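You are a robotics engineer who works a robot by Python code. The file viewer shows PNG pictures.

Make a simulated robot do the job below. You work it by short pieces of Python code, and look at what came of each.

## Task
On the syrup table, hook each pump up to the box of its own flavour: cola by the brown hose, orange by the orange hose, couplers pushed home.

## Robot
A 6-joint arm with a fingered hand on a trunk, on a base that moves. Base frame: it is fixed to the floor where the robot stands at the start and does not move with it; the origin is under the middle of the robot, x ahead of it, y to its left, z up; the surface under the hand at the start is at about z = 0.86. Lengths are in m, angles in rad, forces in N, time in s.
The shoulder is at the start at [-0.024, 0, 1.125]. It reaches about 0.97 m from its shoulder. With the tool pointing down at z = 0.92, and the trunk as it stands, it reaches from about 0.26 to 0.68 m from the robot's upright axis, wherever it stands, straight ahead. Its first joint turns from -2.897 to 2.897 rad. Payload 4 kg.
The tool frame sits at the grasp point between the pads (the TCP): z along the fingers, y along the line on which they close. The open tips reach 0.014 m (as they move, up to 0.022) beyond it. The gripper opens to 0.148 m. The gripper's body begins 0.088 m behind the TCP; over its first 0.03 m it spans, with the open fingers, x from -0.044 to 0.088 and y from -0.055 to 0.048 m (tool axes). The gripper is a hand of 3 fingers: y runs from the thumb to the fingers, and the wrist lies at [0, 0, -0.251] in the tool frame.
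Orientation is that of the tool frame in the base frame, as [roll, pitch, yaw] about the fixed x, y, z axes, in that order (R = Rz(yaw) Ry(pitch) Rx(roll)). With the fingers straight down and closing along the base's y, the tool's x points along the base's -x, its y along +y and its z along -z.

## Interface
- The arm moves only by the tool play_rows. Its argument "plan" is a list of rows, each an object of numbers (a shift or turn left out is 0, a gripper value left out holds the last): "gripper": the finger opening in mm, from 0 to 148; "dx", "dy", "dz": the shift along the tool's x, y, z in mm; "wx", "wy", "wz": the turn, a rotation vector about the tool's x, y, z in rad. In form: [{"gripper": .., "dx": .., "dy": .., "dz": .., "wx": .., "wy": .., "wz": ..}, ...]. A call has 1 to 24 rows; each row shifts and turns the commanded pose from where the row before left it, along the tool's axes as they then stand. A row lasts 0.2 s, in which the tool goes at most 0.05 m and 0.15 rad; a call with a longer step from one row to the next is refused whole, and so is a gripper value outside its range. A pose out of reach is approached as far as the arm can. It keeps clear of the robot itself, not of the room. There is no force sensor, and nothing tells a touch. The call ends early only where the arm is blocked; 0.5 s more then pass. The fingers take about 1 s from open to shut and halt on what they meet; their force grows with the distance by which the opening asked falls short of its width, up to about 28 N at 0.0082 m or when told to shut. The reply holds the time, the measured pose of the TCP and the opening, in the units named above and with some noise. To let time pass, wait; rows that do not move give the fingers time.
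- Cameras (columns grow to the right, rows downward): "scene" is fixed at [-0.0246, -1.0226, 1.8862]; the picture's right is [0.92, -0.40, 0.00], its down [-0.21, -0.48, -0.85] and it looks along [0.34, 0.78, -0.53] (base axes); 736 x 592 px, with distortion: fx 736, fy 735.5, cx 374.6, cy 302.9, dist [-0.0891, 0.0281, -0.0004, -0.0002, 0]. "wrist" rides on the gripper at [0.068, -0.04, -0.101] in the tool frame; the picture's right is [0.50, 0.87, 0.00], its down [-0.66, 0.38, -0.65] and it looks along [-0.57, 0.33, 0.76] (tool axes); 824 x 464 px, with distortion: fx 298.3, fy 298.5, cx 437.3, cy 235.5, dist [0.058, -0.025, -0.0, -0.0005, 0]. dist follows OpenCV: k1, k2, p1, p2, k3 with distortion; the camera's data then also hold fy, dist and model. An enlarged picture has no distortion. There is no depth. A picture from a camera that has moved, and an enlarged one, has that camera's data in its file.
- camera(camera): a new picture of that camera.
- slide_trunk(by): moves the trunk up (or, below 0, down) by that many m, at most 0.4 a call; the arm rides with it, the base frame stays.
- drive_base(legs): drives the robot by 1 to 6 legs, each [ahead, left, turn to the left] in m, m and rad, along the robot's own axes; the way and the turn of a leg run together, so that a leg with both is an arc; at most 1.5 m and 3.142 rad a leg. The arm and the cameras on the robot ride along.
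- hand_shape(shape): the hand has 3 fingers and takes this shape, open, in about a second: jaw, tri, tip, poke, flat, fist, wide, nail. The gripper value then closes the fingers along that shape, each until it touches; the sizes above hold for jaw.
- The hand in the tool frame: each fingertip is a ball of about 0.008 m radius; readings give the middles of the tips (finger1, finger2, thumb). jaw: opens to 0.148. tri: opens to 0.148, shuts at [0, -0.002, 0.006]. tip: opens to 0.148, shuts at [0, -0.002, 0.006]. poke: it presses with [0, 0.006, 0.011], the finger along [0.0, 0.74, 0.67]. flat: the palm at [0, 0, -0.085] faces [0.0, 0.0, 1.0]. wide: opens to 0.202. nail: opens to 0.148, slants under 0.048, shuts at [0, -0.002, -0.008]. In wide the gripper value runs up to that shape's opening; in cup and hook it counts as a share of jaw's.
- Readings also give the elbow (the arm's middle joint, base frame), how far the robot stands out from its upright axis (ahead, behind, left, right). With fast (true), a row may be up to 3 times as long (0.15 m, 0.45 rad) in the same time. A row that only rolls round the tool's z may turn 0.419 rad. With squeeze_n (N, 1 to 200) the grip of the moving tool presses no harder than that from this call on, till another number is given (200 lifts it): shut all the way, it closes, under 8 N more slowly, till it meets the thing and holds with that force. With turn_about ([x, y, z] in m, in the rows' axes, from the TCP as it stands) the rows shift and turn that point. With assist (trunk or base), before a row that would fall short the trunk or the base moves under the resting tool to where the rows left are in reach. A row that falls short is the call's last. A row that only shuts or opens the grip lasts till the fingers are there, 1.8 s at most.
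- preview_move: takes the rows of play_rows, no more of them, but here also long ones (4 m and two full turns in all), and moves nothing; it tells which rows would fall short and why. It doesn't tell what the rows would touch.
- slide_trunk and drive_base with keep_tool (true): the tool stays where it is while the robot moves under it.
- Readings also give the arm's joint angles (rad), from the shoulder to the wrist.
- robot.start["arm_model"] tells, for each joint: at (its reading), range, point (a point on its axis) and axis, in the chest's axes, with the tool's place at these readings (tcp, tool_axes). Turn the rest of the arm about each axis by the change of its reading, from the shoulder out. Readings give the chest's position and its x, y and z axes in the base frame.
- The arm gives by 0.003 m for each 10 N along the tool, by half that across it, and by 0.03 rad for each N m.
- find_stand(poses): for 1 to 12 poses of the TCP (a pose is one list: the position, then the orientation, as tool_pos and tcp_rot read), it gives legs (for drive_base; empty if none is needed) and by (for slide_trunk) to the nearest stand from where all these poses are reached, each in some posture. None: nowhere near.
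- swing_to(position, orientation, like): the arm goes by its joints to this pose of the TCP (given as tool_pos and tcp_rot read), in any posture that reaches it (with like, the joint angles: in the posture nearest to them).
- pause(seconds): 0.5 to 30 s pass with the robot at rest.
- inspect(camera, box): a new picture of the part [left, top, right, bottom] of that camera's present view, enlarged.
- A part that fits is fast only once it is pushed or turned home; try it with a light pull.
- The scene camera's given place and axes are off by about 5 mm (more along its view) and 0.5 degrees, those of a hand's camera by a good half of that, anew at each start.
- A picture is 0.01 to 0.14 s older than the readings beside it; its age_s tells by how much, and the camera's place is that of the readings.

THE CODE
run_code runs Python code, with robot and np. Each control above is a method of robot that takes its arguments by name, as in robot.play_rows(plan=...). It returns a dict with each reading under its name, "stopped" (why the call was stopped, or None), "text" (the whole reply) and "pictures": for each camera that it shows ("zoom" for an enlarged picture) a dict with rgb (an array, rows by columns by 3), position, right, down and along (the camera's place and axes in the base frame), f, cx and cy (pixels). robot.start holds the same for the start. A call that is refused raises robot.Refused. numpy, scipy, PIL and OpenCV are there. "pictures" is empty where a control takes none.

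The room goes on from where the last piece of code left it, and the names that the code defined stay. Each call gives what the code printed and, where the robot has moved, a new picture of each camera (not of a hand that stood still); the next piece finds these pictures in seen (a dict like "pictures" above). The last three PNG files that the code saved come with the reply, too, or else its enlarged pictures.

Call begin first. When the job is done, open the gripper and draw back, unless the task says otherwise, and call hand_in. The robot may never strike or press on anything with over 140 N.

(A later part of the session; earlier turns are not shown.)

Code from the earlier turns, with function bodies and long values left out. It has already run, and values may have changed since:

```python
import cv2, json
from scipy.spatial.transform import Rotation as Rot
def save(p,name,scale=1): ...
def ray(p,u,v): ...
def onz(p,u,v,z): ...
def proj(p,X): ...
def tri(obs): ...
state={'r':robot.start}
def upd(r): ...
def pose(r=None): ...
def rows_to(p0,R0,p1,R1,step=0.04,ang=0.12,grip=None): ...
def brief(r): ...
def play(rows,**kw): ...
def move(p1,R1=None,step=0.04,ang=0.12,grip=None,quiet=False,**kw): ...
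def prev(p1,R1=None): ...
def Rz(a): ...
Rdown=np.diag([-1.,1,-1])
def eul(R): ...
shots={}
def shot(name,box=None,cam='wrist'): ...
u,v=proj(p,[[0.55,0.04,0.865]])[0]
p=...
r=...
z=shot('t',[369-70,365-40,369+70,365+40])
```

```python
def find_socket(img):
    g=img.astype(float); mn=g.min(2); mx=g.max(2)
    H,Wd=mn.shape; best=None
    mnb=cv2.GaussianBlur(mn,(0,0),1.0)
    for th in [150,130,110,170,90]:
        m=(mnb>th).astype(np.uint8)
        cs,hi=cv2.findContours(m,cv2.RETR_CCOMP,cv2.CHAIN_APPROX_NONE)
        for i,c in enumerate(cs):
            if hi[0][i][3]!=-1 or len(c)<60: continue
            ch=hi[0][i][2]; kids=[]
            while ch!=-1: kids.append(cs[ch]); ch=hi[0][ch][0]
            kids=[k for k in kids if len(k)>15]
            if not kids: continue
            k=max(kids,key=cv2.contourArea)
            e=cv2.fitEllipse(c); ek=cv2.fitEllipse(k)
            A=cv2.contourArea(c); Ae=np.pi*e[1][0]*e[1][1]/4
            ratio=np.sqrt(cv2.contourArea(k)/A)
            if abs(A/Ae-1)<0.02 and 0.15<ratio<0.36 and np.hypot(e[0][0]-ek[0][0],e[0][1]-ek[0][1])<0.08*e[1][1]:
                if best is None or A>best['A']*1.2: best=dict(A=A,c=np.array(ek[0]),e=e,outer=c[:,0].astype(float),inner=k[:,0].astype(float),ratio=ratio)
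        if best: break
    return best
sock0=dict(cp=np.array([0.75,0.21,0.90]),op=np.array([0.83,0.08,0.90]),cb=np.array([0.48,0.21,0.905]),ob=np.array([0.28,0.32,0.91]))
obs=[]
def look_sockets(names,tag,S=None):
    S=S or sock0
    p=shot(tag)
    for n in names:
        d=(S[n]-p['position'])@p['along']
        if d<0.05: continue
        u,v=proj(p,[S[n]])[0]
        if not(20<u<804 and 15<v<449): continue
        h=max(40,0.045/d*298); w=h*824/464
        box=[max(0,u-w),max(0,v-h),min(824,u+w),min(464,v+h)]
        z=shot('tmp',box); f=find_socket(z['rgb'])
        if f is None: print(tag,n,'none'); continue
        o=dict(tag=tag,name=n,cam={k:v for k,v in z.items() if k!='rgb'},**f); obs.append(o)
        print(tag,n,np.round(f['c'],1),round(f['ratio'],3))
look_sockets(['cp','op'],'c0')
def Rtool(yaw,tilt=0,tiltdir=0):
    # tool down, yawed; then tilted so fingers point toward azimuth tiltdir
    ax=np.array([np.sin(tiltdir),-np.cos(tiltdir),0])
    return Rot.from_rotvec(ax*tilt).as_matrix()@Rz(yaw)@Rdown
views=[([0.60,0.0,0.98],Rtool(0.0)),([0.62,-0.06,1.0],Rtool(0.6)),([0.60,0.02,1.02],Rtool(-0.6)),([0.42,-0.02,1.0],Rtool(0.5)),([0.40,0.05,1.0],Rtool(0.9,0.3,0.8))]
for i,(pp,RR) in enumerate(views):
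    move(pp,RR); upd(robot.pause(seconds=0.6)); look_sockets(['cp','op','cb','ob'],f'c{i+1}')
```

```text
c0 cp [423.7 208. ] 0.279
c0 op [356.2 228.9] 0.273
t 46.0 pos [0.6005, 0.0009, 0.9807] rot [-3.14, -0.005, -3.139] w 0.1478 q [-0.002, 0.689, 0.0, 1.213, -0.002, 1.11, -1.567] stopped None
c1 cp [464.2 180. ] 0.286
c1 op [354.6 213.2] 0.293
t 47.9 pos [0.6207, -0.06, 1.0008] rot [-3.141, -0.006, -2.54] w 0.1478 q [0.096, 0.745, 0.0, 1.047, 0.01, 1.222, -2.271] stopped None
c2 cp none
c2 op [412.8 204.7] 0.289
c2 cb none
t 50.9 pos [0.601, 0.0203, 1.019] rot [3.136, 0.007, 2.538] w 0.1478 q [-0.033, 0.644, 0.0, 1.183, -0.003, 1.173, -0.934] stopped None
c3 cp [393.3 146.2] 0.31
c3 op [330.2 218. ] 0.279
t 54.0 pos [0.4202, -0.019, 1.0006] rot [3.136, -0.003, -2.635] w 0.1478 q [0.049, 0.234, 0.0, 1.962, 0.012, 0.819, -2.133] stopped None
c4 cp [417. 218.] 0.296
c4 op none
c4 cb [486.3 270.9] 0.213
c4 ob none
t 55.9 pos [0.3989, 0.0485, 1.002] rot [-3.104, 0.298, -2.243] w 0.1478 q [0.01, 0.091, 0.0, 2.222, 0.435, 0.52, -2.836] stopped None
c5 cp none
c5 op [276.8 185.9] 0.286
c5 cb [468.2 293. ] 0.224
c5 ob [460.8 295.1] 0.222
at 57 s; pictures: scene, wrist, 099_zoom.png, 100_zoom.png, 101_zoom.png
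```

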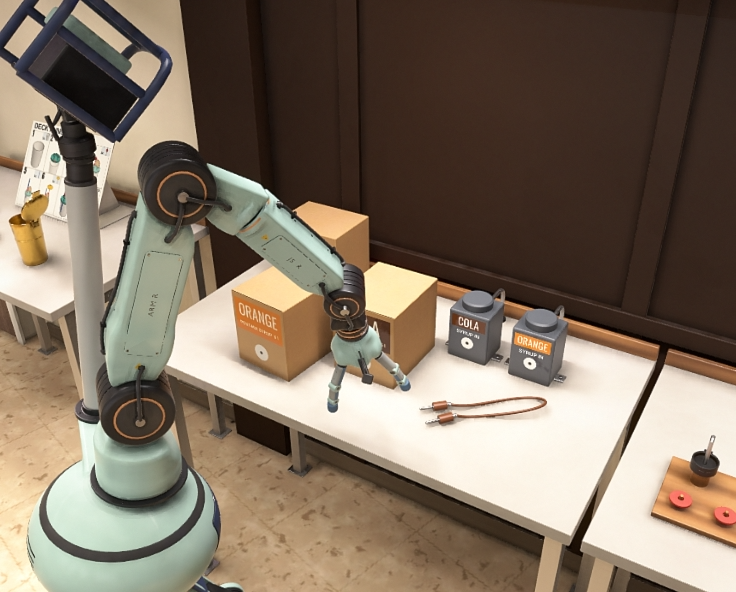

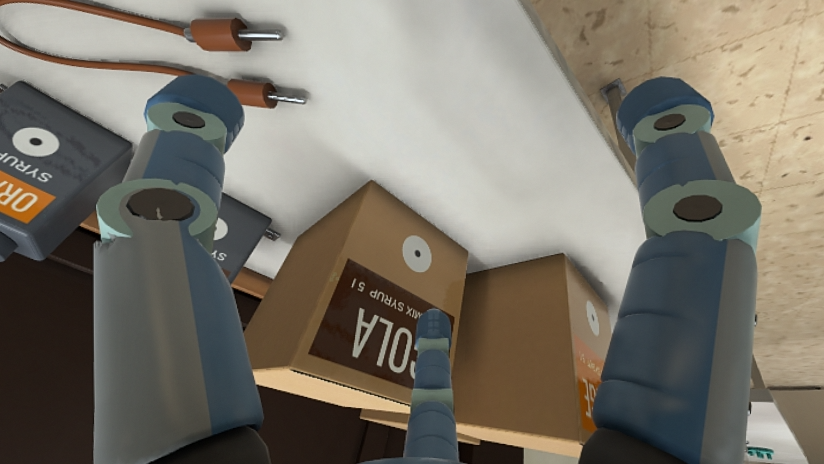

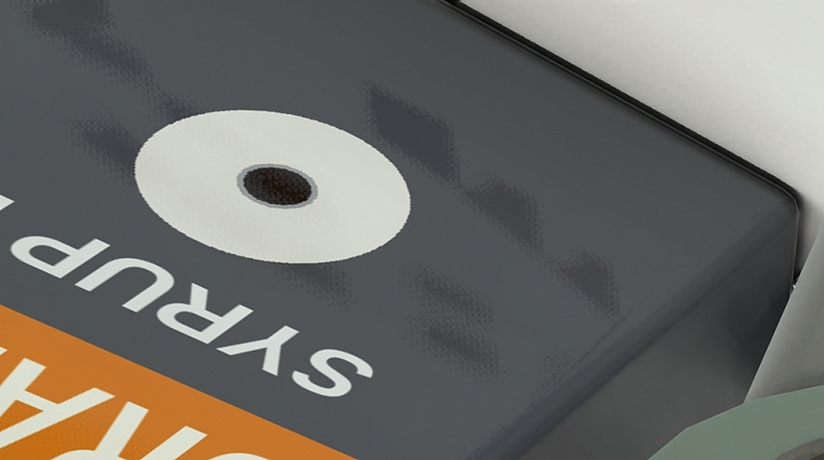

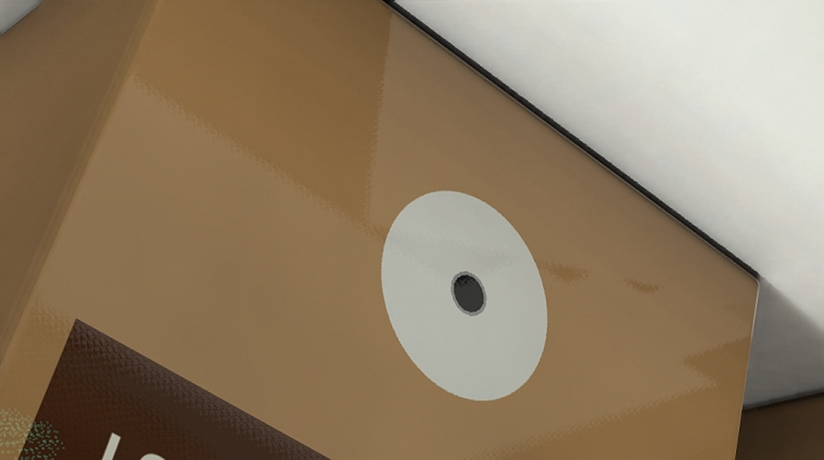

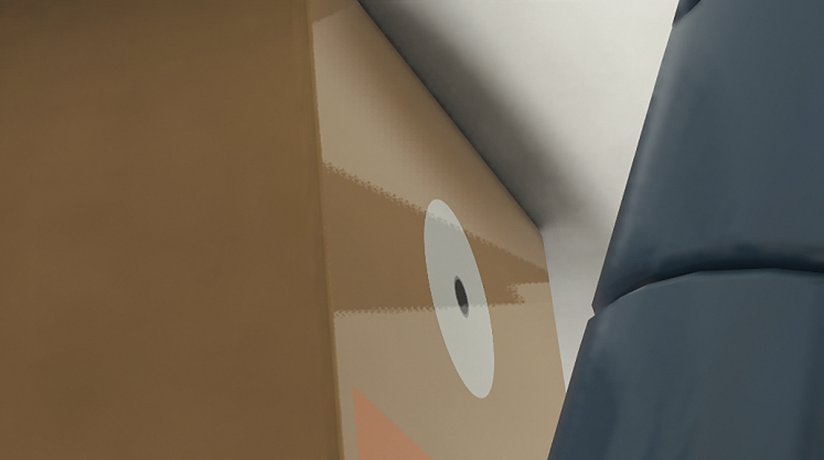

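```python
sock0['cb']=np.array([0.475,0.205,0.92]); sock0['ob']=np.array([0.275,0.32,0.92])
views=[([0.36,0.05,1.0],Rtool(0.35)),([0.27,0.10,1.04],Rtool(0.7)),([0.22,0.18,1.10],Rtool(0.0)),([0.32,0.12,1.15],Rtool(1.2))]
for i,(pp,RR) in enumerate(views):
    move(pp,RR); upd(robot.pause(seconds=0.6)); look_sockets(['cp','op','cb','ob'],f'c{i+6}')
from scipy.optimize import least_squares
def camR(c): return np.stack([c['right'],c['down'],c['along']],1)
CAL=np.zeros(6)
def fix(c,cal=None):
    cal=CAL if cal is None else cal
    if c.get('cam')=='scene': return c
    R=camR(c); U,_,Vt=np.linalg.svd(R); R=U@Vt
    R2=R@Rot.from_rotvec(cal[3:]).as_matrix()
    d=dict(c); d['position']=np.array(c['position'])+R@cal[:3]; d['right'],d['down'],d['along']=R2.T
    return d
def bundle(obs,fitcal=True,verbose=True):
    names=sorted({o['name'] for o in obs}); tags=sorted({o['tag'] for o in obs})
    x0=np.concatenate([CAL]+[np.r_[sock0[n],0.6,0.018] for n in names]+[np.zeros(6*len(tags))])
    def res(x,det=False):
        out=[];D=[]
        for o in obs:
            k=6+5*names.index(o['name']); X=x[k:k+3]; a=x[k+3]; rad=x[k+4]
            t=6+5*len(names)+6*tags.index(o['tag'])
            c=fix(fix(o['cam'],x[:6] if fitcal else CAL),x[t:t+6])
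            n=np.array([np.cos(a),np.sin(a),0])
            P=o['outer'][::max(1,len(o['outer'])//24)]
            P=P+0.5*(P-P.mean(0))/np.linalg.norm(P-P.mean(0),axis=1)[:,None]
            d=np.stack([(P[:,0]-c['cx'])/c['f'],(P[:,1]-c['cy'])/c['f'],np.ones(len(P))],1)@camR(c).T
            s=((X-c['position'])@n)/(d@n); Q=c['position']+d*s[:,None]
            e=(np.linalg.norm(Q-X,axis=1)-rad)
            out.append(e/0.0002*min(1,abs((d@n).mean())*1.5))
        for i in range(len(tags)):
            t=6+5*len(names)+6*i
            out.append(x[t:t+3]/0.0005); out.append(x[t+3:t+6]/0.0015)
        out.append(x[:3]/0.003); out.append(x[3:6]/0.005)
        return np.concatenate(out)
    s=least_squares(res,x0,x_scale=0.001)
    cov=np.linalg.inv(s.jac.T@s.jac); sd=np.sqrt(np.diag(cov))
    print('cost',s.cost,len(s.fun),'cal',np.round(s.x[:6],4),np.round(sd[:6],4))
    out={}
    for i,n in enumerate(names):
        k=6+5*i; out[n]=s.x[k:k+5]; print(n,np.round(s.x[k:k+5],4),np.round(sd[k:k+5],4))
    if verbose: print(np.round(s.x[6+5*len(names):].reshape(-1,6)*1000,1))
    return s.x[:6],out
cal,SK=bundle(obs)
```

```text
t 58.1 pos [0.3594, 0.0502, 0.9991] rot [-3.141, 0.008, -2.786] w 0.1478 q [-0.136, 0.108, 0.0, 2.166, -0.026, 0.73, -1.772] stopped None
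c6 cp [383.4 212.6] 0.29
c6 op none
c6 cb none
c6 ob none
t 59.7 pos [0.2714, 0.1005, 1.0424] rot [-3.138, -0.004, -2.442] w 0.1478 q [-0.356, -0.134, 0.0, 2.33, -0.068, 0.824, -1.871] stopped None
c7 cp none
c7 cb [490.2 232.5] 0.212
c7 ob [459.  259.7] 0.246
t 62.0 pos [0.22, 0.1794, 1.0973] rot [-3.139, 0.002, 3.141] w 0.1478 q [-0.7, -0.229, 0.0, 2.258, -0.103, 1.014, -0.819] stopped None
c8 cp none
c8 op none
c8 cb [471.7 201.9] 0.214
c8 ob [516.5 221.1] 0.221
t 65.3 pos [0.3214, 0.1203, 1.1512] rot [3.136, -0.001, -1.945] w 0.1478 q [-0.374, -0.136, 0.0, 1.977, -0.049, 1.182, -2.381] stopped None
c9 cp [385.2 163.1] 0.28
c9 op [319.  370.9] 0.278
c9 cb [462.5 279. ] 0.22
c9 ob [418.4 276.3] 0.269
cost 81340.4059619358 594 cal [ 0.0502 -0.0273  0.1232 -0.0443 -0.3237  0.1793] [0.0005 0.0012 0.0013 0.0014 0.0013 0.0013]
cb [0.4494 0.1412 0.9219 0.1111 0.0128] [0.0005 0.0006 0.0017 0.0033 0.    ]
cp [0.5535 0.0551 0.9635 0.3588 0.0087] [0.0005 0.0005 0.0017 0.0105 0.    ]
ob [0.3753 0.2883 0.8855 0.1633 0.0136] [0.0007 0.0006 0.0018 0.0026 0.0001]
op [ 0.6428  0.04    0.9137 -0.1095  0.0089] [0.0006 0.0006 0.0017 0.0104 0.    ]
[[  16.1   28.    35.2   46.1   67.5    2.6]
 [  15.6   -4.3   10.     4.3    8.    -1.9]
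 [  61.2   -0.5    1.1    4.3   82.8  -19.3]
 [ -18.   -44.7   20.6   -7.8    8.3    0.2]
 [  23.6   -9.7  -63.8  -47.7  -18.7  -27. ]
 [ -22.9    3.4    3.5   13.6   85.6 -111.2]
 [ -20.1   12.9  -24.4  -43.9  -60.9    7.5]
 [ -28.2   10.4   -1.5  -12.8  -57.2   15. ]
 [ -15.9   16.9   14.7  -40.4  -41.    96.7]
 [  -9.2  -13.4    7.4   80.5 -103.6   53.6]]
at 66 s; pictures: scene, wrist, 127_zoom.png, 128_zoom.png, 129_zoom.png
```

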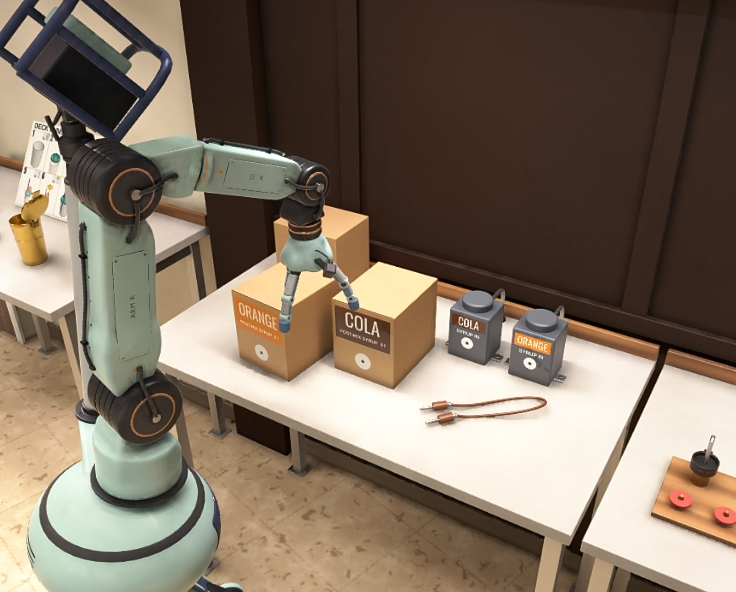

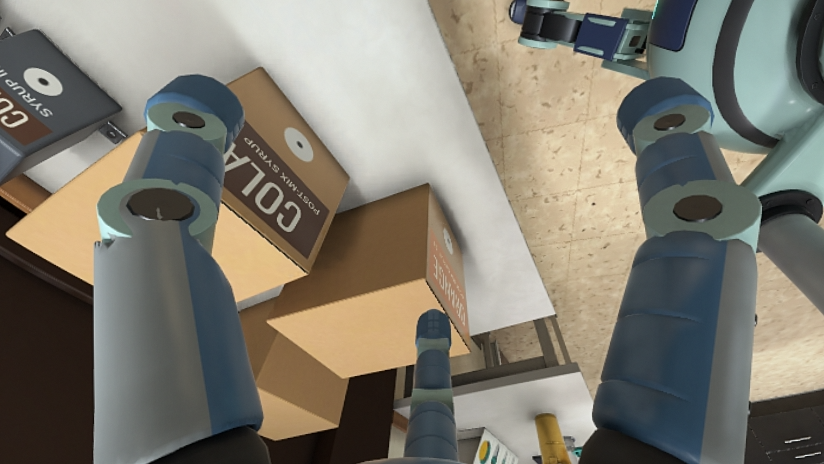

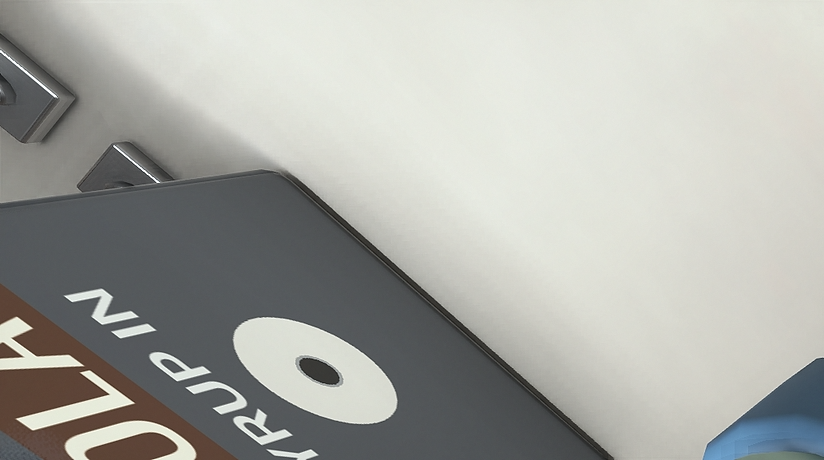

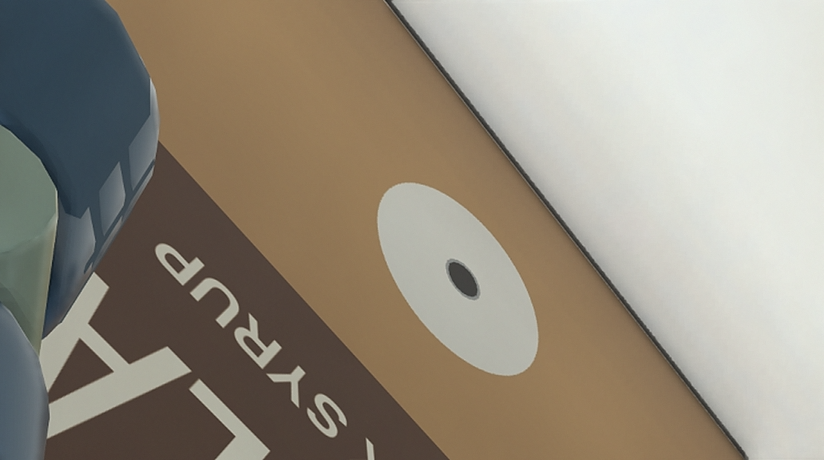

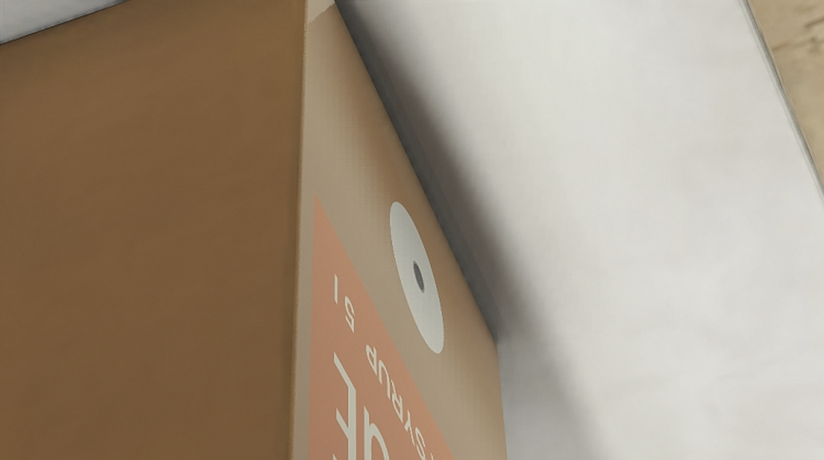

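```python
obs=[o for o in obs if not(o['tag']=='c9' and o['name']=='op')]
for n in sock0:
    X,e=tri([(o['cam'],*o['c']) for o in obs if o['name']==n]); print(n,X,np.round(np.array(e)*1000,1)); sock0[n]=X
cal,SK=bundle(obs)
```

```text
cp [0.71487981 0.18509402 0.91519928] [0.7 0.1 1.6 1.4 0.9 0.1]
op [0.80729681 0.05984257 0.91303119] [0.7 0.2 0.5 1.  0.9]
cb [0.46791394 0.21688277 0.91354265] [1.  0.6 0.5 1.6 0.8]
ob [0.26791672 0.34134681 0.91372144] [1.4 0.5 1.7 1.7]
cost 658.3263304271993 569 cal [-0.0021  0.0015  0.0005  0.0048  0.0073 -0.0034] [0.0006 0.0012 0.0014 0.0012 0.0015 0.0014]
cb [0.4679 0.2176 0.9131 0.6219 0.0208] [0.0006 0.0007 0.0018 0.0027 0.    ]
cp [0.7178 0.1891 0.9114 0.6501 0.015 ] [0.0008 0.0009 0.0018 0.0048 0.    ]
ob [0.2675 0.3407 0.9143 0.5228 0.0206] [0.0008 0.0008 0.0019 0.0023 0.0001]
op [0.8076 0.0613 0.9117 0.6171 0.0152] [0.001  0.0009 0.0019 0.0049 0.    ]
[[ 0.1 -0.6  0.2  0.7 -1.7 -3.1]
 [ 0.3 -0.   0.8  0.4 -0.5 -0.8]
 [ 0.2 -0.3 -0.1  0.9  0.3  0.3]
 [-0.5  0.2 -1.6  1.2  1.9  2.8]
 [ 0.1 -0.1  1.   0.2  0.5 -1.2]
 [ 0.6 -0.3  0.7  0.6 -2.1  1.2]
 [-0.1  0.3  0.4 -0.9  0.5 -0.7]
 [-1.2  0.2 -1.8 -0.2  2.6  1.7]
 [-0.   0.2  0.9 -4.  -2.1  0.3]
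 [ 0.5  0.4 -0.6  1.6  1.2 -0.9]]
at 66 s; pictures: none, as the robot has not moved
```

```python
CAL=cal.copy()
def zoom_at(name,X,half=0.05):
    p=fix(shot('tmp')); d=(np.array(X)-p['position'])@p['along']; u,v=proj(p,[X])[0]
    h=half/d*298; w=h*824/464
    u=np.clip(u,w,824-w) if w<412 else 412; v=np.clip(v,h,464-h) if h<232 else 232
    z=shot(name,[max(0,u-w),max(0,v-h),min(824,u+w),min(464,v+h)]); return fix(z)
move([0.45,0.0,1.12],Rtool(0.0))
move([0.53,0.01,0.95],Rtool(-0.9)); upd(robot.pause(seconds=0.6))
A=zoom_at('b1',[0.565,0.03,0.87],0.045)
move([0.57,0.02,0.95],Rtool(0.5)); upd(robot.pause(seconds=0.6))
B=zoom_at('b2',[0.565,0.03,0.87],0.045)
```

```text
t 68.4 pos [0.4485, 0.0003, 1.1203] rot [3.137, 0.005, -3.14] w 0.1478 q [0.002, 0.15, 0.0, 1.702, 0.007, 1.154, -1.578] stopped None
t 70.5 pos [0.5305, 0.0102, 0.9495] rot [-3.137, -0.001, 2.238] w 0.1478 q [-0.019, 0.55, 0.0, 1.583, -0.005, 0.88, -0.644] stopped None
t 73.9 pos [0.5698, 0.022, 0.9514] rot [-3.141, 0.0, -2.639] w 0.1478 q [-0.037, 0.641, 0.0, 1.401, -0.007, 0.965, -2.033] stopped None
at 74 s; pictures: scene, wrist, 135_zoom.png, 139_zoom.png
```

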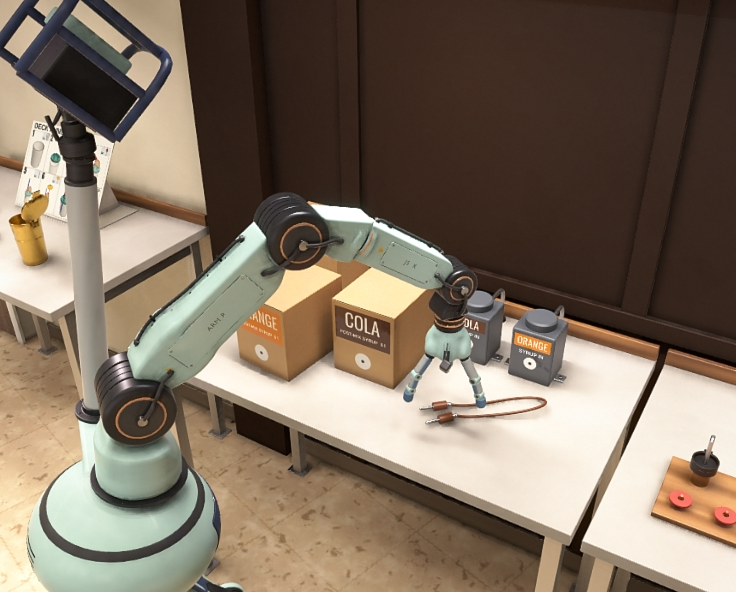

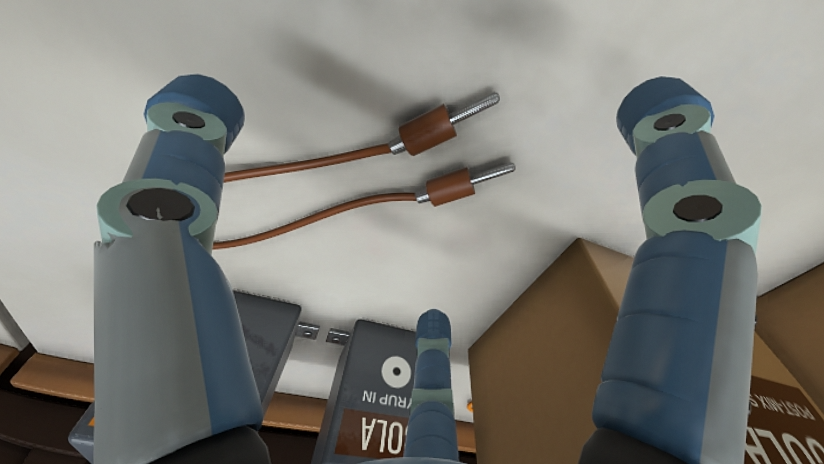

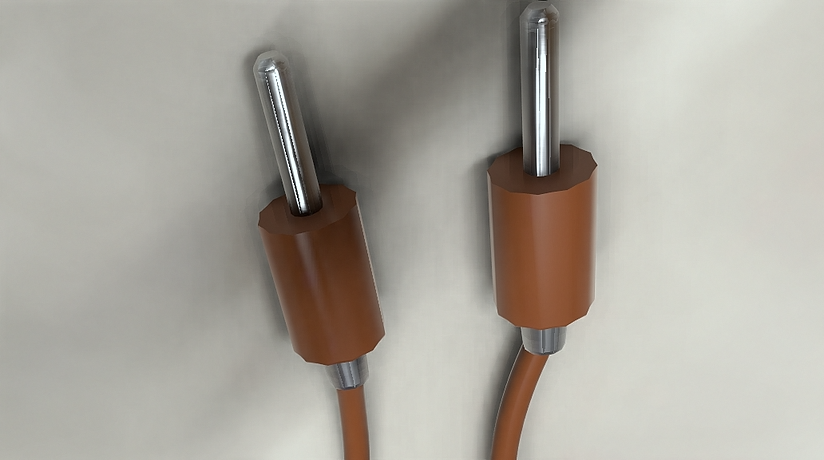

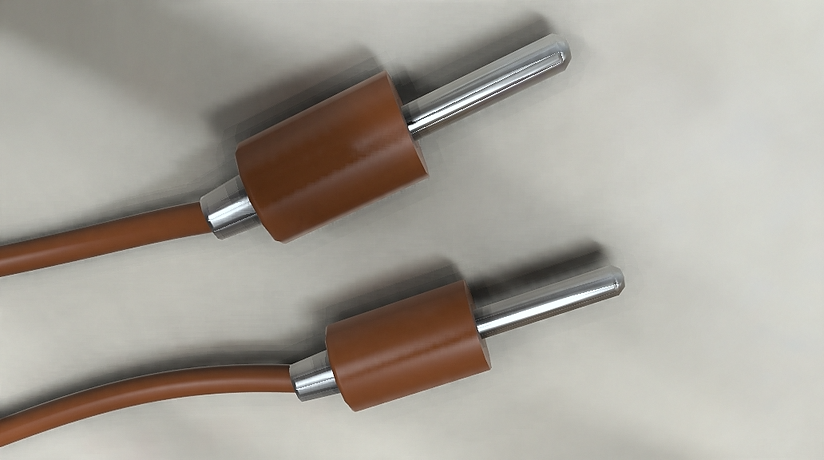

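```python
C=fix(shots['a1z'])
pts={'tip1':[(A,270,56),(B,570,48),(C,381,98)],'face1':[(A,307,209),(B,409,124),(C,297,208)],'back1':[(A,341,340),(B,257,190)],'fer1':[(A,350,385),(B,208,220)],
     'tip2':[(A,540,6),(B,623,279),(C,541,229)],'face2':[(A,542,168),(B,479,325),(C,443,315)],'back2':[(A,545,305),(B,340,368)],'fer2':[(A,543,348),(B,295,383)]}
PT={}
for k,v in pts.items():
    PT[k],e=tri(v); print(k,np.round(PT[k],4),np.round(np.array(e)*1000,1))
for i in '12':
    a=PT['tip'+i]-PT['back'+i]
    print('pin',np.linalg.norm(PT['tip'+i]-PT['face'+i]),'body',np.linalg.norm(PT['back'+i]-PT['face'+i]),'fer',np.linalg.norm(PT['back'+i]-PT['fer'+i]),'az',np.arctan2(a[1],a[0]),a/np.linalg.norm(a))
d=(PT['face2']-A['position'])@A['along']; print('dia',110*d/A['f'],'pin',38*d/A['f'])
```

```text
tip1 [0.5253 0.0156 0.8682] [1.6 0.9 0.9]
face1 [0.5551 0.0124 0.8703] [1.8 0.9 1.1]
back1 [0.5864 0.0085 0.8691] [0.6 0.6]
fer1 [0.5964 0.0073 0.8724] [0.9 0.9]
tip2 [0.5336 0.0615 0.8693] [1.7 0.8 1. ]
face2 [0.5633 0.056  0.8695] [1.6 0.6 1. ]
back2 [0.5941 0.0506 0.8681] [0.6 0.6]
fer2 [0.6039 0.048  0.8695] [0.6 0.6]
pin 0.030044559665053837 body 0.03150872809318535 fer 0.010615265413881829 az 3.0260532354993517 [-0.9932299   0.11527059 -0.01438958]
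pin 0.030158003533949814 body 0.031304741203906826 fer 0.010239293989841771 az 2.9621634228364724 [-0.98376723  0.17843562  0.01904625]
dia 0.020690018599251278 pin 0.007147460970650441
at 74 s; pictures: none, as the robot has not moved
```

```python
AM=robot.start['arm_model']; q_at=np.array(AM['at']); QR=np.array(AM['range'])
JP=np.array(AM['point']);JA=np.array(AM['axis'])
def chest(r=None):
    r=r or state['r']; return np.array(r['chest position']),np.array(r['chest axes']).T
def fk(q,ch=None,pts=False):
    cp,cR=ch or chest()
    R=np.eye(3);t=np.zeros(3);P=[];Ax=[]
    for i in range(7):
        P.append(cp+cR@(R@JP[i]+t));Ax.append(cR@R@JA[i])
        if i==2: continue
        Ri=Rot.from_rotvec(JA[i]/np.linalg.norm(JA[i])*(q[i]-q_at[i])).as_matrix()
        t=t+R@(JP[i]-Ri@JP[i]);R=R@Ri
    p=cp+cR@(R@np.array(AM['tcp'])+t);Rt=cR@R@np.array(AM['tool_axes']).T
    return (p,Rt,np.array(P),np.array(Ax)) if pts else (p,Rt)
IDX=[0,1,3,4,5,6]
def ik(p,R,q0,ch=None,it=60):
    q=np.array(q0,float)
    for k in range(it):
        pp,RR,P,Ax=fk(q,ch,True)
        e=np.r_[p-pp,Rot.from_matrix(R@RR.T).as_rotvec()*0.3]
        if np.linalg.norm(e)<1e-5: break
        J=np.array([np.r_[np.cross(Ax[i],pp-P[i]),Ax[i]*0.3] for i in IDX]).T
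        dq=J.T@np.linalg.solve(J@J.T+1e-5*np.eye(6),e)
        dq*=min(1,0.3/np.abs(dq).max()); q[IDX]+=dq
    return q,np.linalg.norm(e)
def margin(q): return min(min(q[i]-QR[i,0],QR[i,1]-q[i]) for i in IDX)
def iks(p,R,ch=None):
    out=[]
    cp,cR=ch or chest(); w=cR.T@(np.array(p)-R[:,2]*0.25-cp)
    for q5,q6 in [(0,1),(1.5,1),(-1.5,1),(0,-1),(1.5,-1),(-1.5,-1)]:
        q,e=ik(np.array(p),R,[-np.arctan2(w[1],w[0]-0.03),0.4,0,1.5,q5,q6,0],ch)
        q=(q+np.pi)%(2*np.pi)-np.pi
        if e<1e-3 and q[3]>0 and not any(np.abs(q-o).max()<0.05 for o in out): out.append(q)
    return out
print(fk(state['r']['joint angles'])[0],pose()[0])
def Rpen(az,tilt,roll=0):
    # thumb in front (toward az), fingers tilted toward az; roll about the coupler axis
    a=np.array([np.cos(az),np.sin(az),0])
    return Rot.from_rotvec(a*roll).as_matrix()@Rtool(az+np.pi/2,tilt,az)
def show(nm,p,R,ch=None):
    print(nm,[(np.round(q,2).tolist(),round(margin(q),2)) for q in iks(p,R,ch)])
for az in [0.6,1.2,1.6,2.0,2.4,3.0]: show(f'pick{az}',[0.56,-0.05,0.88],Rpen(az,0.8))
for n in ['cb','cp','op','ob']:
    a=np.array([np.cos(SK[n][3]),np.sin(SK[n][3]),0])
    for t in [0.8,1.1]:
        for b in [0.02,0.08]: show(f'{n} {t} {b}',SK[n][:3]-a*b,Rpen(SK[n][3],t))
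```

```text
[0.57067897 0.02164326 0.95084727] [0.5698 0.0219 0.9512]
pick0.6 [([0.33, 0.67, 0.0, 1.96, 1.8, 0.67, 0.56], np.float64(0.61)), ([0.33, 0.67, 0.0, 1.95, -1.34, -0.67, -2.59], np.float64(0.42))]
pick1.2 [([0.39, 0.83, 0.0, 1.56, 1.08, 1.02, 0.76], np.float64(0.99)), ([0.39, 0.83, 0.0, 1.55, -2.06, -1.02, -2.38], np.float64(0.62))]
pick1.6 [([0.37, 0.98, 0.0, 1.21, 0.8, 1.32, 0.76], np.float64(0.68)), ([0.37, 0.98, 0.0, 1.21, -2.34, -1.32, -2.38], np.float64(0.52))]
pick2.0 [([0.31, 1.18, 0.0, 0.77, 0.6, 1.67, 0.69], np.float64(0.34)), ([0.31, 1.18, 0.0, 0.77, -2.55, -1.67, -2.45], np.float64(0.32))]
pick2.4 []
pick3.0 []
cb 0.8 0.02 [([-0.3, 0.45, 0.0, 2.36, 2.77, 0.59, 0.05], np.float64(0.09)), ([-0.3, 0.45, 0.0, 2.36, -0.37, -0.59, -3.09], np.float64(-0.09))]
cb 0.8 0.08 [([-0.23, 0.4, 0.0, 2.53, 2.74, 0.71, 0.0], np.float64(0.04)), ([-0.23, 0.4, 0.0, 2.53, -0.4, -0.72, -3.14], np.float64(-0.14))]
cb 1.1 0.02 [([-0.24, 0.62, 0.0, 2.44, 2.79, 1.14, -0.05], np.float64(0.08)), ([-0.24, 0.62, 0.0, 2.44, -0.36, -1.14, 3.09], np.float64(-0.09))]
cb 1.1 0.08 [([-0.16, 0.62, 0.0, 2.6, 2.72, 1.28, -0.12], np.float64(-0.03)), ([-0.16, 0.62, 0.0, 2.6, -0.42, -1.28, 3.02], np.float64(-0.04))]
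cp 0.8 0.02 [([-0.12, 0.81, 0.0, 1.46, 1.52, 0.36, 1.22], np.float64(1.11)), ([-0.12, 0.81, 0.0, 1.46, -1.62, -0.36, -1.92], np.float64(1.08))]
cp 0.8 0.08 [([-0.06, 0.71, 0.0, 1.68, 1.78, 0.41, 0.9], np.float64(0.88)), ([-0.06, 0.71, 0.0, 1.68, -1.37, -0.42, -2.24], np.float64(0.76))]
cp 1.1 0.02 [([-0.07, 0.86, 0.0, 1.59, 2.26, 0.67, 0.47], np.float64(0.61)), ([-0.07, 0.86, 0.0, 1.59, -0.89, -0.67, -2.67], np.float64(0.33))]
cp 1.1 0.08 [([-0.01, 0.79, 0.0, 1.79, 2.28, 0.78, 0.36], np.float64(0.58)), ([-0.01, 0.79, 0.0, 1.79, -0.86, -0.78, -2.78], np.float64(0.22))]
op 0.8 0.02 [([0.08, 1.03, 0.0, 0.98, 1.02, 0.58, 1.68], np.float64(0.94)), ([0.08, 1.03, 0.0, 0.98, -2.12, -0.58, -1.46], np.float64(0.74))]
op 0.8 0.08 [([0.14, 0.9, 0.0, 1.26, 1.24, 0.57, 1.38], np.float64(1.16)), ([0.14, 0.9, 0.0, 1.26, -1.9, -0.57, -1.76], np.float64(0.96))]
op 1.1 0.02 [([0.12, 1.04, 0.0, 1.15, 1.78, 0.67, 0.93], np.float64(1.02)), ([0.12, 1.04, 0.0, 1.15, -1.36, -0.67, -2.21], np.float64(0.79))]
op 1.1 0.08 [([0.19, 0.95, 0.0, 1.38, 1.87, 0.76, 0.75], np.float64(0.99)), ([0.19, 0.95, 0.0, 1.38, -1.27, -0.76, -2.39], np.float64(0.61))]
ob 0.8 0.02 [([-1.1, 0.46, 0.0, 2.59, -2.46, 0.84, -0.16], np.float64(-0.02)), ([-1.1, 0.46, 0.0, 2.59, 0.68, -0.84, 2.98], np.float64(-0.03))]
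ob 0.8 0.08 [([-1.25, 0.46, 0.0, 2.73, -2.38, 0.95, -0.05], np.float64(-0.16)), ([-1.25, 0.46, 0.0, 2.73, 0.76, -0.95, 3.1], np.float64(-0.16))]
ob 1.1 0.02 [([-1.17, 0.71, 0.0, 2.64, -2.5, 1.38, 0.06], np.float64(-0.08)), ([-1.17, 0.71, 0.0, 2.64, 0.64, -1.38, -3.08], np.float64(-0.08))]
ob 1.1 0.08 [([-1.36, 0.77, 0.0, 2.76, -2.34, 1.48, 0.22], np.float64(-0.19)), ([-1.36, 0.77, 0.0, 2.76, 0.8, -1.48, -2.92], np.float64(-0.19))]
at 74 s; pictures: none, as the robot has not moved
```

```python
def settle(s=0.5): return upd(robot.pause(seconds=s))
def goto(p,R=None,step=0.03,ang=0.12,n=2,tol=0.0008,**kw):
    if R is None: R=pose()[1]
    p=np.array(p,float)
    r=move(p,R,step,ang,quiet=True,**kw)
    for i in range(n):
        if r['stopped']: break
        r=settle(); pp,RR=pose()
        if np.linalg.norm(pp-p)<tol and Rot.from_matrix(RR.T@R).magnitude()<0.005: break
        if np.linalg.norm(pp-p)>0.01: print('large error',pp-p); break
        r=move(p,R,quiet=True)
    r=settle(); brief(r); return r
def grip(g,wait=0.6,**kw):
    r=play([dict(gripper=g)],**kw); r=settle(wait)
    print('grip',g,'w',r['gripper_width'],np.round(np.array(r['fingertips'])*1000,1).tolist()); return r
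def vec(az): return np.array([np.cos(az),np.sin(az),0.])
c1=(PT['face1']+PT['back1'])/2; az1=3.026
RB=Rtool(az1-np.pi)
grip(44,1.0)
tgt=c1+RB[:,1]*0.005; tgt[2]=0.876
goto(tgt+[0,0,0.03],RB)
A=zoom_at('g1',c1,0.045)
print(proj(A,[PT['tip1'],PT['face1'],PT['back1']]))
```

```text
grip 44 w 0.0441 [[26.5, 15.2, 4.9], [-25.7, 15.3, 5.4], [0.3, -29.9, 6.5]]
t 81.8 pos [0.5702, 0.0145, 0.9055] rot [-3.139, 0.004, 3.027] w 0.0441 q [-0.028, 0.705, 0.0, 1.426, -0.009, 0.873, -1.424] stopped None
[[551.37410854   7.68345687]
 [455.59491193 163.94668057]
 [373.19322613 285.71488827]]
at 82 s; pictures: scene, wrist, 150_zoom.png
```

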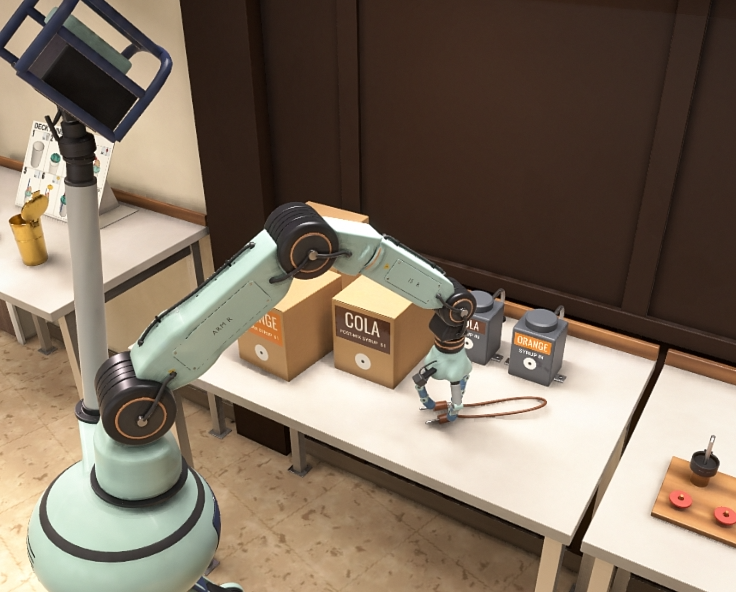

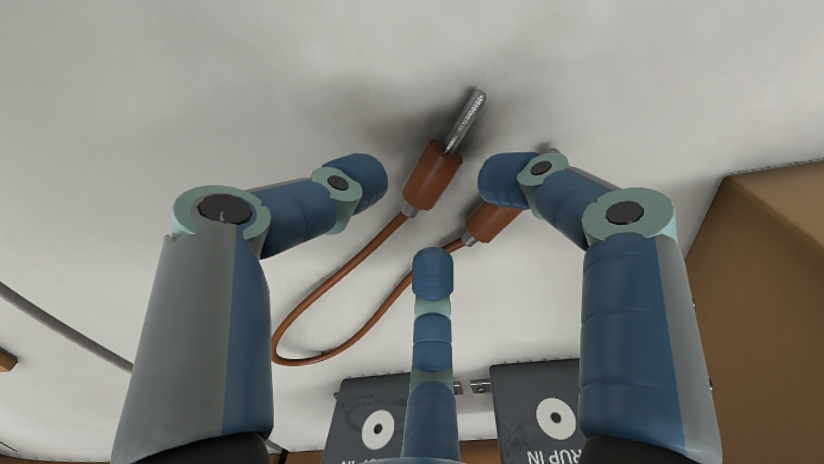

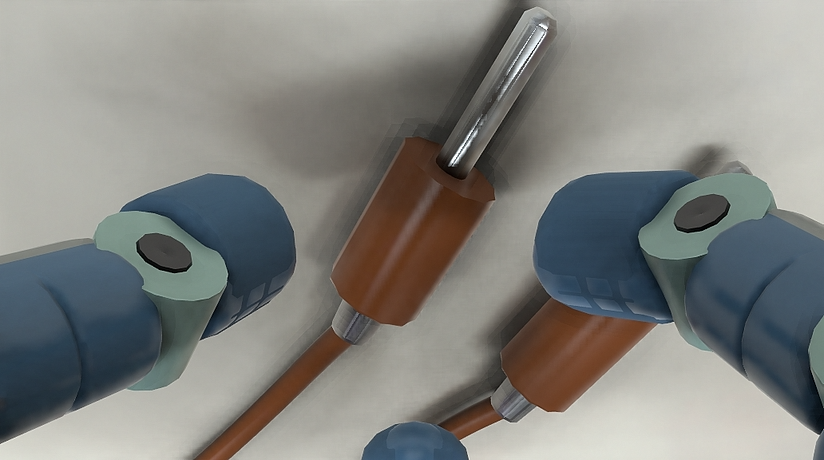

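```python
goto(tgt+[0.0,-0.0005,0],RB,step=0.01)
A=zoom_at('g1',c1,0.04)
grip(0,0.8,squeeze_n=12)
A=zoom_at('g2',c1,0.04)
```

```text
t 85.4 pos [0.5717, 0.0126, 0.8756] rot [-3.137, 0.004, 3.028] w 0.0441 q [-0.024, 0.759, 0.0, 1.421, -0.009, 0.826, -1.428] stopped None
grip 0 w 0.0228 [[10.9, 8.8, 3.0], [-12.0, 11.0, 4.9], [0.7, -19.6, 6.4]]
at 88 s; pictures: scene, wrist, 159_zoom.png, 163_zoom.png
```

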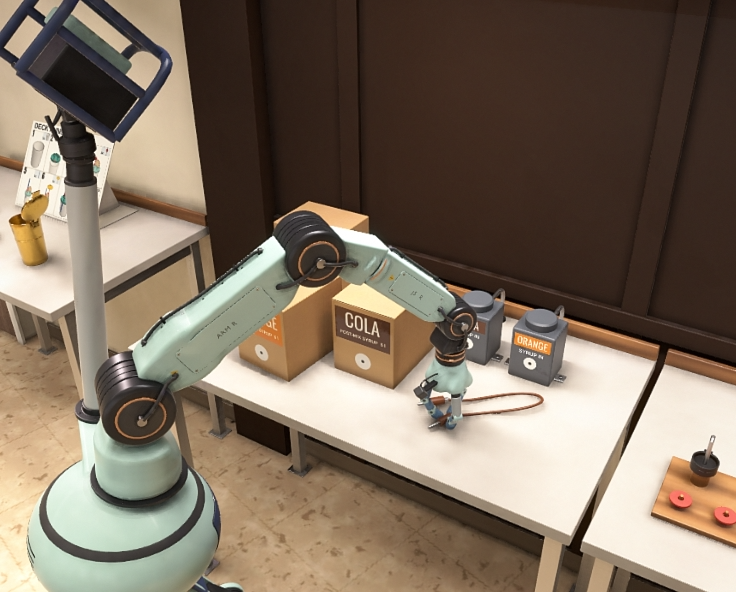

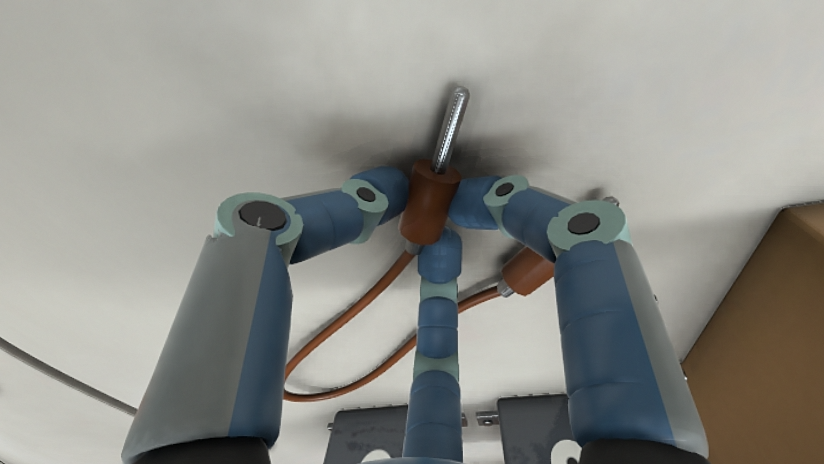

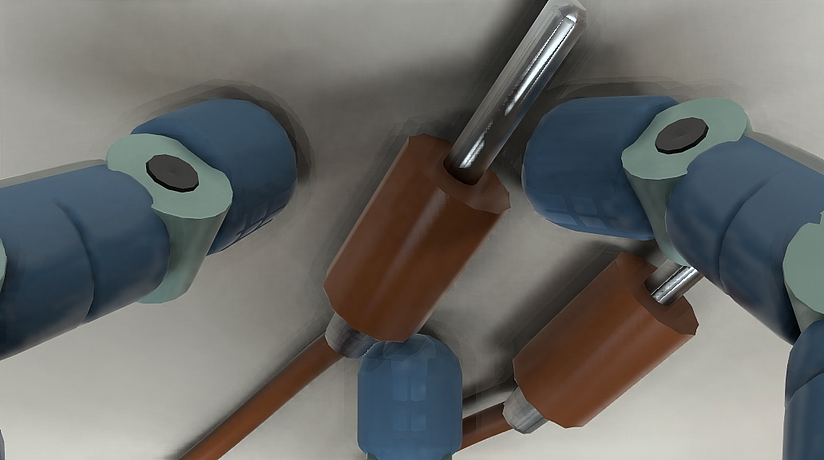

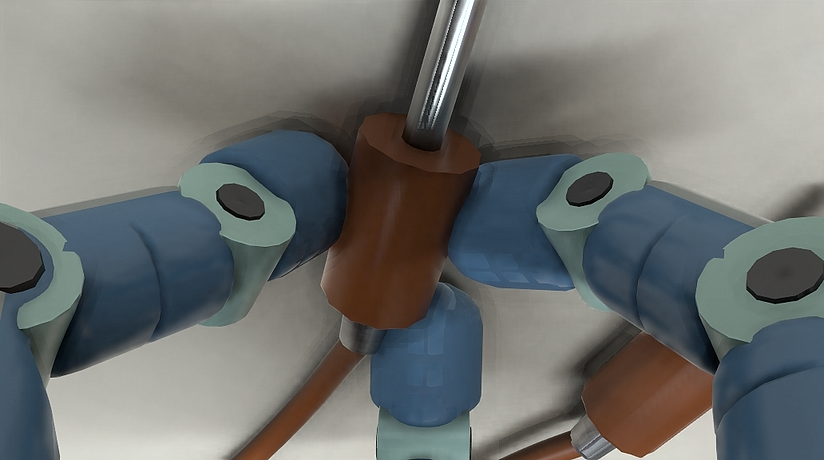

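```python
LB,LP,LF,RB_,RP=0.031,0.030,0.010,0.0099,0.0035
def basis(a):
    a=a/np.linalg.norm(a); u=np.cross(a,[0.3,0.2,0.93]); u/=np.linalg.norm(u); return a,u,np.cross(a,u)
def contour(c,F,a):
    # F = centre of front face, a = pin direction ; returns list of (3D point, 3D tangent, kind)
    a,u,v=basis(a); o=np.array(c['position']); out=[]
    w=o-F; wa=w@a; wp=w-wa*a; D=np.linalg.norm(wp); e1=wp/D; e2=np.cross(a,e1)
    for rad,s0,s1,n,kind in [(RB_,-LB+0.002,-0.002,12,'b'),(RP,0.006,LP-0.004,12,'p')]:
        ca=rad/D; sa=np.sqrt(1-ca*ca)
        for sg in (1,-1):
            for s in np.linspace(s0,s1,n): out.append((F+a*s+rad*(ca*e1+sg*sa*e2),a,kind))
    for s,vis,kind in [(0,wa>0,'f'),(-LB,wa<-LB,'r')]:
        for t in np.linspace(0,2*np.pi,28,endpoint=False):
            if np.cos(t)>0.15 or (vis and np.cos(t)<-0.15 and abs(np.sin(t))>0.5):
                out.append((F+a*s+RB_*(np.cos(t)*e1+np.sin(t)*e2),-np.sin(t)*e1+np.cos(t)*e2,kind))
    # rounded tip
    T=F+a*(LP-RP); d=(T-o)/np.linalg.norm(T-o); g=a-(a@d)*d; g/=np.linalg.norm(g); h=np.cross(d,g)
    for t in np.linspace(-1.0,1.0,7): out.append((T+RP*(np.cos(t)*g+np.sin(t)*h),-np.sin(t)*g+np.cos(t)*h,'t'))
    return out
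def draw(c,F,a,img=None,col=(0,255,0)):
    img=c['rgb'].copy() if img is None else img
    for P in proj(c,[x[0] for x in contour(c,F,a)]): cv2.circle(img,(int(round(P[0]*8)),int(round(P[1]*8))),10,col,-1,cv2.LINE_AA,3)
    return img
def fit_pts(views,F0,a0,zfix=None):
    # views: list of (cam, {'tip':uv,'face':uv,'back':uv,'fer':uv,'wb':px width of body at its middle})
    off=dict(tip=LP-RP,face=0,back=-LB,fer=-LB-LF)
    def un(x):
        a=np.array([np.cos(x[3])*np.cos(x[4]),np.sin(x[3])*np.cos(x[4]),np.sin(x[4])]); return x[:3],a
    def res(x):
        F,a=un(x); o=[]
        for c,d in views:
            for k,uv in d.items():
                if k in off: o+=list((proj(c,[F+a*off[k]])[0]-uv)/2)
        if zfix is not None: o+=[(F[2]-zfix)/0.0005,x[4]/0.01]
        o+=list((F-F0)/0.02)
        return np.array(o)
    s=least_squares(res,np.r_[F0,np.arctan2(a0[1],a0[0]),np.arcsin(a0[2]/np.linalg.norm(a0))],x_scale=[.001]*3+[.02]*2)
    return un(s.x)
def fit_edges(cams,F,a,zfix=None,rng=(14,8,5,4),name='fit.png'):
    from scipy.ndimage import map_coordinates
    def un(x):
        a=np.array([np.cos(x[3])*np.cos(x[4]),np.sin(x[3])*np.cos(x[4]),np.sin(x[4])]); return x[:3],a
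    x=np.r_[F,np.arctan2(a[1],a[0]),np.arcsin(a[2]/np.linalg.norm(a))]
    ims=[cv2.GaussianBlur(c['rgb'].astype(np.float32),(0,0),1.0) for c in cams]
    for R_ in rng:
        F,a=un(x); M=[]
        a0,u0,v0=basis(a)
        for c,im in zip(cams,ims):
            ct=contour(c,F,a); P3=np.array([k[0] for k in ct]); T3=np.array([k[1] for k in ct])
            P=proj(c,P3); T=proj(c,P3+T3*0.0005)-P; T/=np.linalg.norm(T,axis=1)[:,None]; N=np.stack([-T[:,1],T[:,0]],1)
            s=np.arange(-R_-1,R_+1.01,0.5); keep=[];tg=[]
            for i in range(len(P)):
                Q=P[i]+s[:,None]*N[i]
                if Q.min()<1 or Q[:,0].max()>im.shape[1]-2 or Q[:,1].max()>im.shape[0]-2: continue
                val=np.stack([map_coordinates(im[:,:,k],[Q[:,1],Q[:,0]],order=1) for k in range(3)],1)
                blue=(val[:,2]-val[:,0]>18)|((val[:,1]-val[:,0]>14))
                if blue.any(): continue
                if ct[i][2] in 'bfr':
                    ch=(val[:,0]-val[:,2])/(val.sum(1)+30); g=np.abs(np.gradient(ch))*600+np.abs(np.gradient(val.mean(1)))*0.3
                else: g=np.abs(np.gradient(val.mean(1)))
                g=g*np.exp(-0.5*(s/(R_*1.0))**2); j=g.argmax()
                if g[j]<1.0: continue
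                keep.append(i); tg.append(Q[j])
            if keep: M.append((c,(P3[keep]-F)@np.stack([a0,u0,v0],1),np.array(tg),N[keep]))
        def res(x):
            F,a=un(x); B=np.stack(basis(a),0); o=[]
            for c,L,tg,N in M: o.append(((proj(c,F+L@B)-tg)*N).sum(1)/1.5)
            if zfix is not None: o.append(np.array([(F[2]-zfix)/0.0003,x[4]/0.005]))
            return np.concatenate(o)
        s=least_squares(res,x,x_scale=[.001]*3+[.02]*2,loss='soft_l1'); x=s.x
    F,a=un(x)
    outs=[]
    for c,L,tg,N in M:
        im=draw(c,F,a)
        for q in tg: cv2.circle(im,(int(round(q[0])),int(round(q[1]))),1,(255,0,255),-1)
        outs.append(cv2.resize(im,(int(im.shape[1]*520/im.shape[0]),520)))
    if name: save(np.hstack(outs),name)
    print('fit F',np.round(F,4),'az',round(x[3],3),'el',round(x[4],3),'rms',round(float(np.sqrt(np.mean(s.fun**2)))*1.5,2),'n',len(s.fun))
    return F,a
def intool(F,a,tp=None):
    p,R=tp or pose(); Ft,at=R.T@(F-p),R.T@a
    print('in tool: face',np.round(Ft*1000,1),'axis',np.round(at,3),'tip',np.round((Ft+at*LP)*1000,1)); return Ft,at
p,R=pose(); move(p+[0,0,0.03],step=0.01); settle()
print(state['r']['fingertips'])
p,R=pose()
A=zoom_at('g3',p+R@np.array([0.015,-0.005,0.003]),0.04)
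# scene camera calibration from sockets
sobs=[]
Sx=shot('sc',cam='scene')
for n in ['cb','cp','op','ob']:
    u,v=proj(Sx,[SK[n][:3]])[0]; z=shot('tmp',[u-50,v-40,u+50,v+40],cam='scene'); f=find_socket(z['rgb'])
    if f is not None: sobs.append((n,{k:v for k,v in z.items() if k!='rgb'},f['c'])); print(n,f['c'],proj(z,[SK[n][:3]])[0],z['f'])
save(A,'g3.png')
```

```text
t 89.2 pos [0.5731, 0.0142, 0.9048] rot [-3.139, 0.004, 3.028] w 0.0224 q [-0.026, 0.712, 0.0, 1.415, -0.009, 0.876, -1.426] stopped None
[[0.0109, 0.0088, 0.003], [-0.0106, 0.0103, 0.0042], [0.0007, -0.0196, 0.0064]]
cb [431.69512939 304.3008728 ] [370.97857045 292.81512453] 5395.8
op [429.76165771 303.878479  ] [369.01523274 293.69859765] 5339.8
ob [430.13363647 305.27816772] [366.08596819 292.50849411] 5362.6
at 90 s; pictures: scene, wrist, g3.png
```

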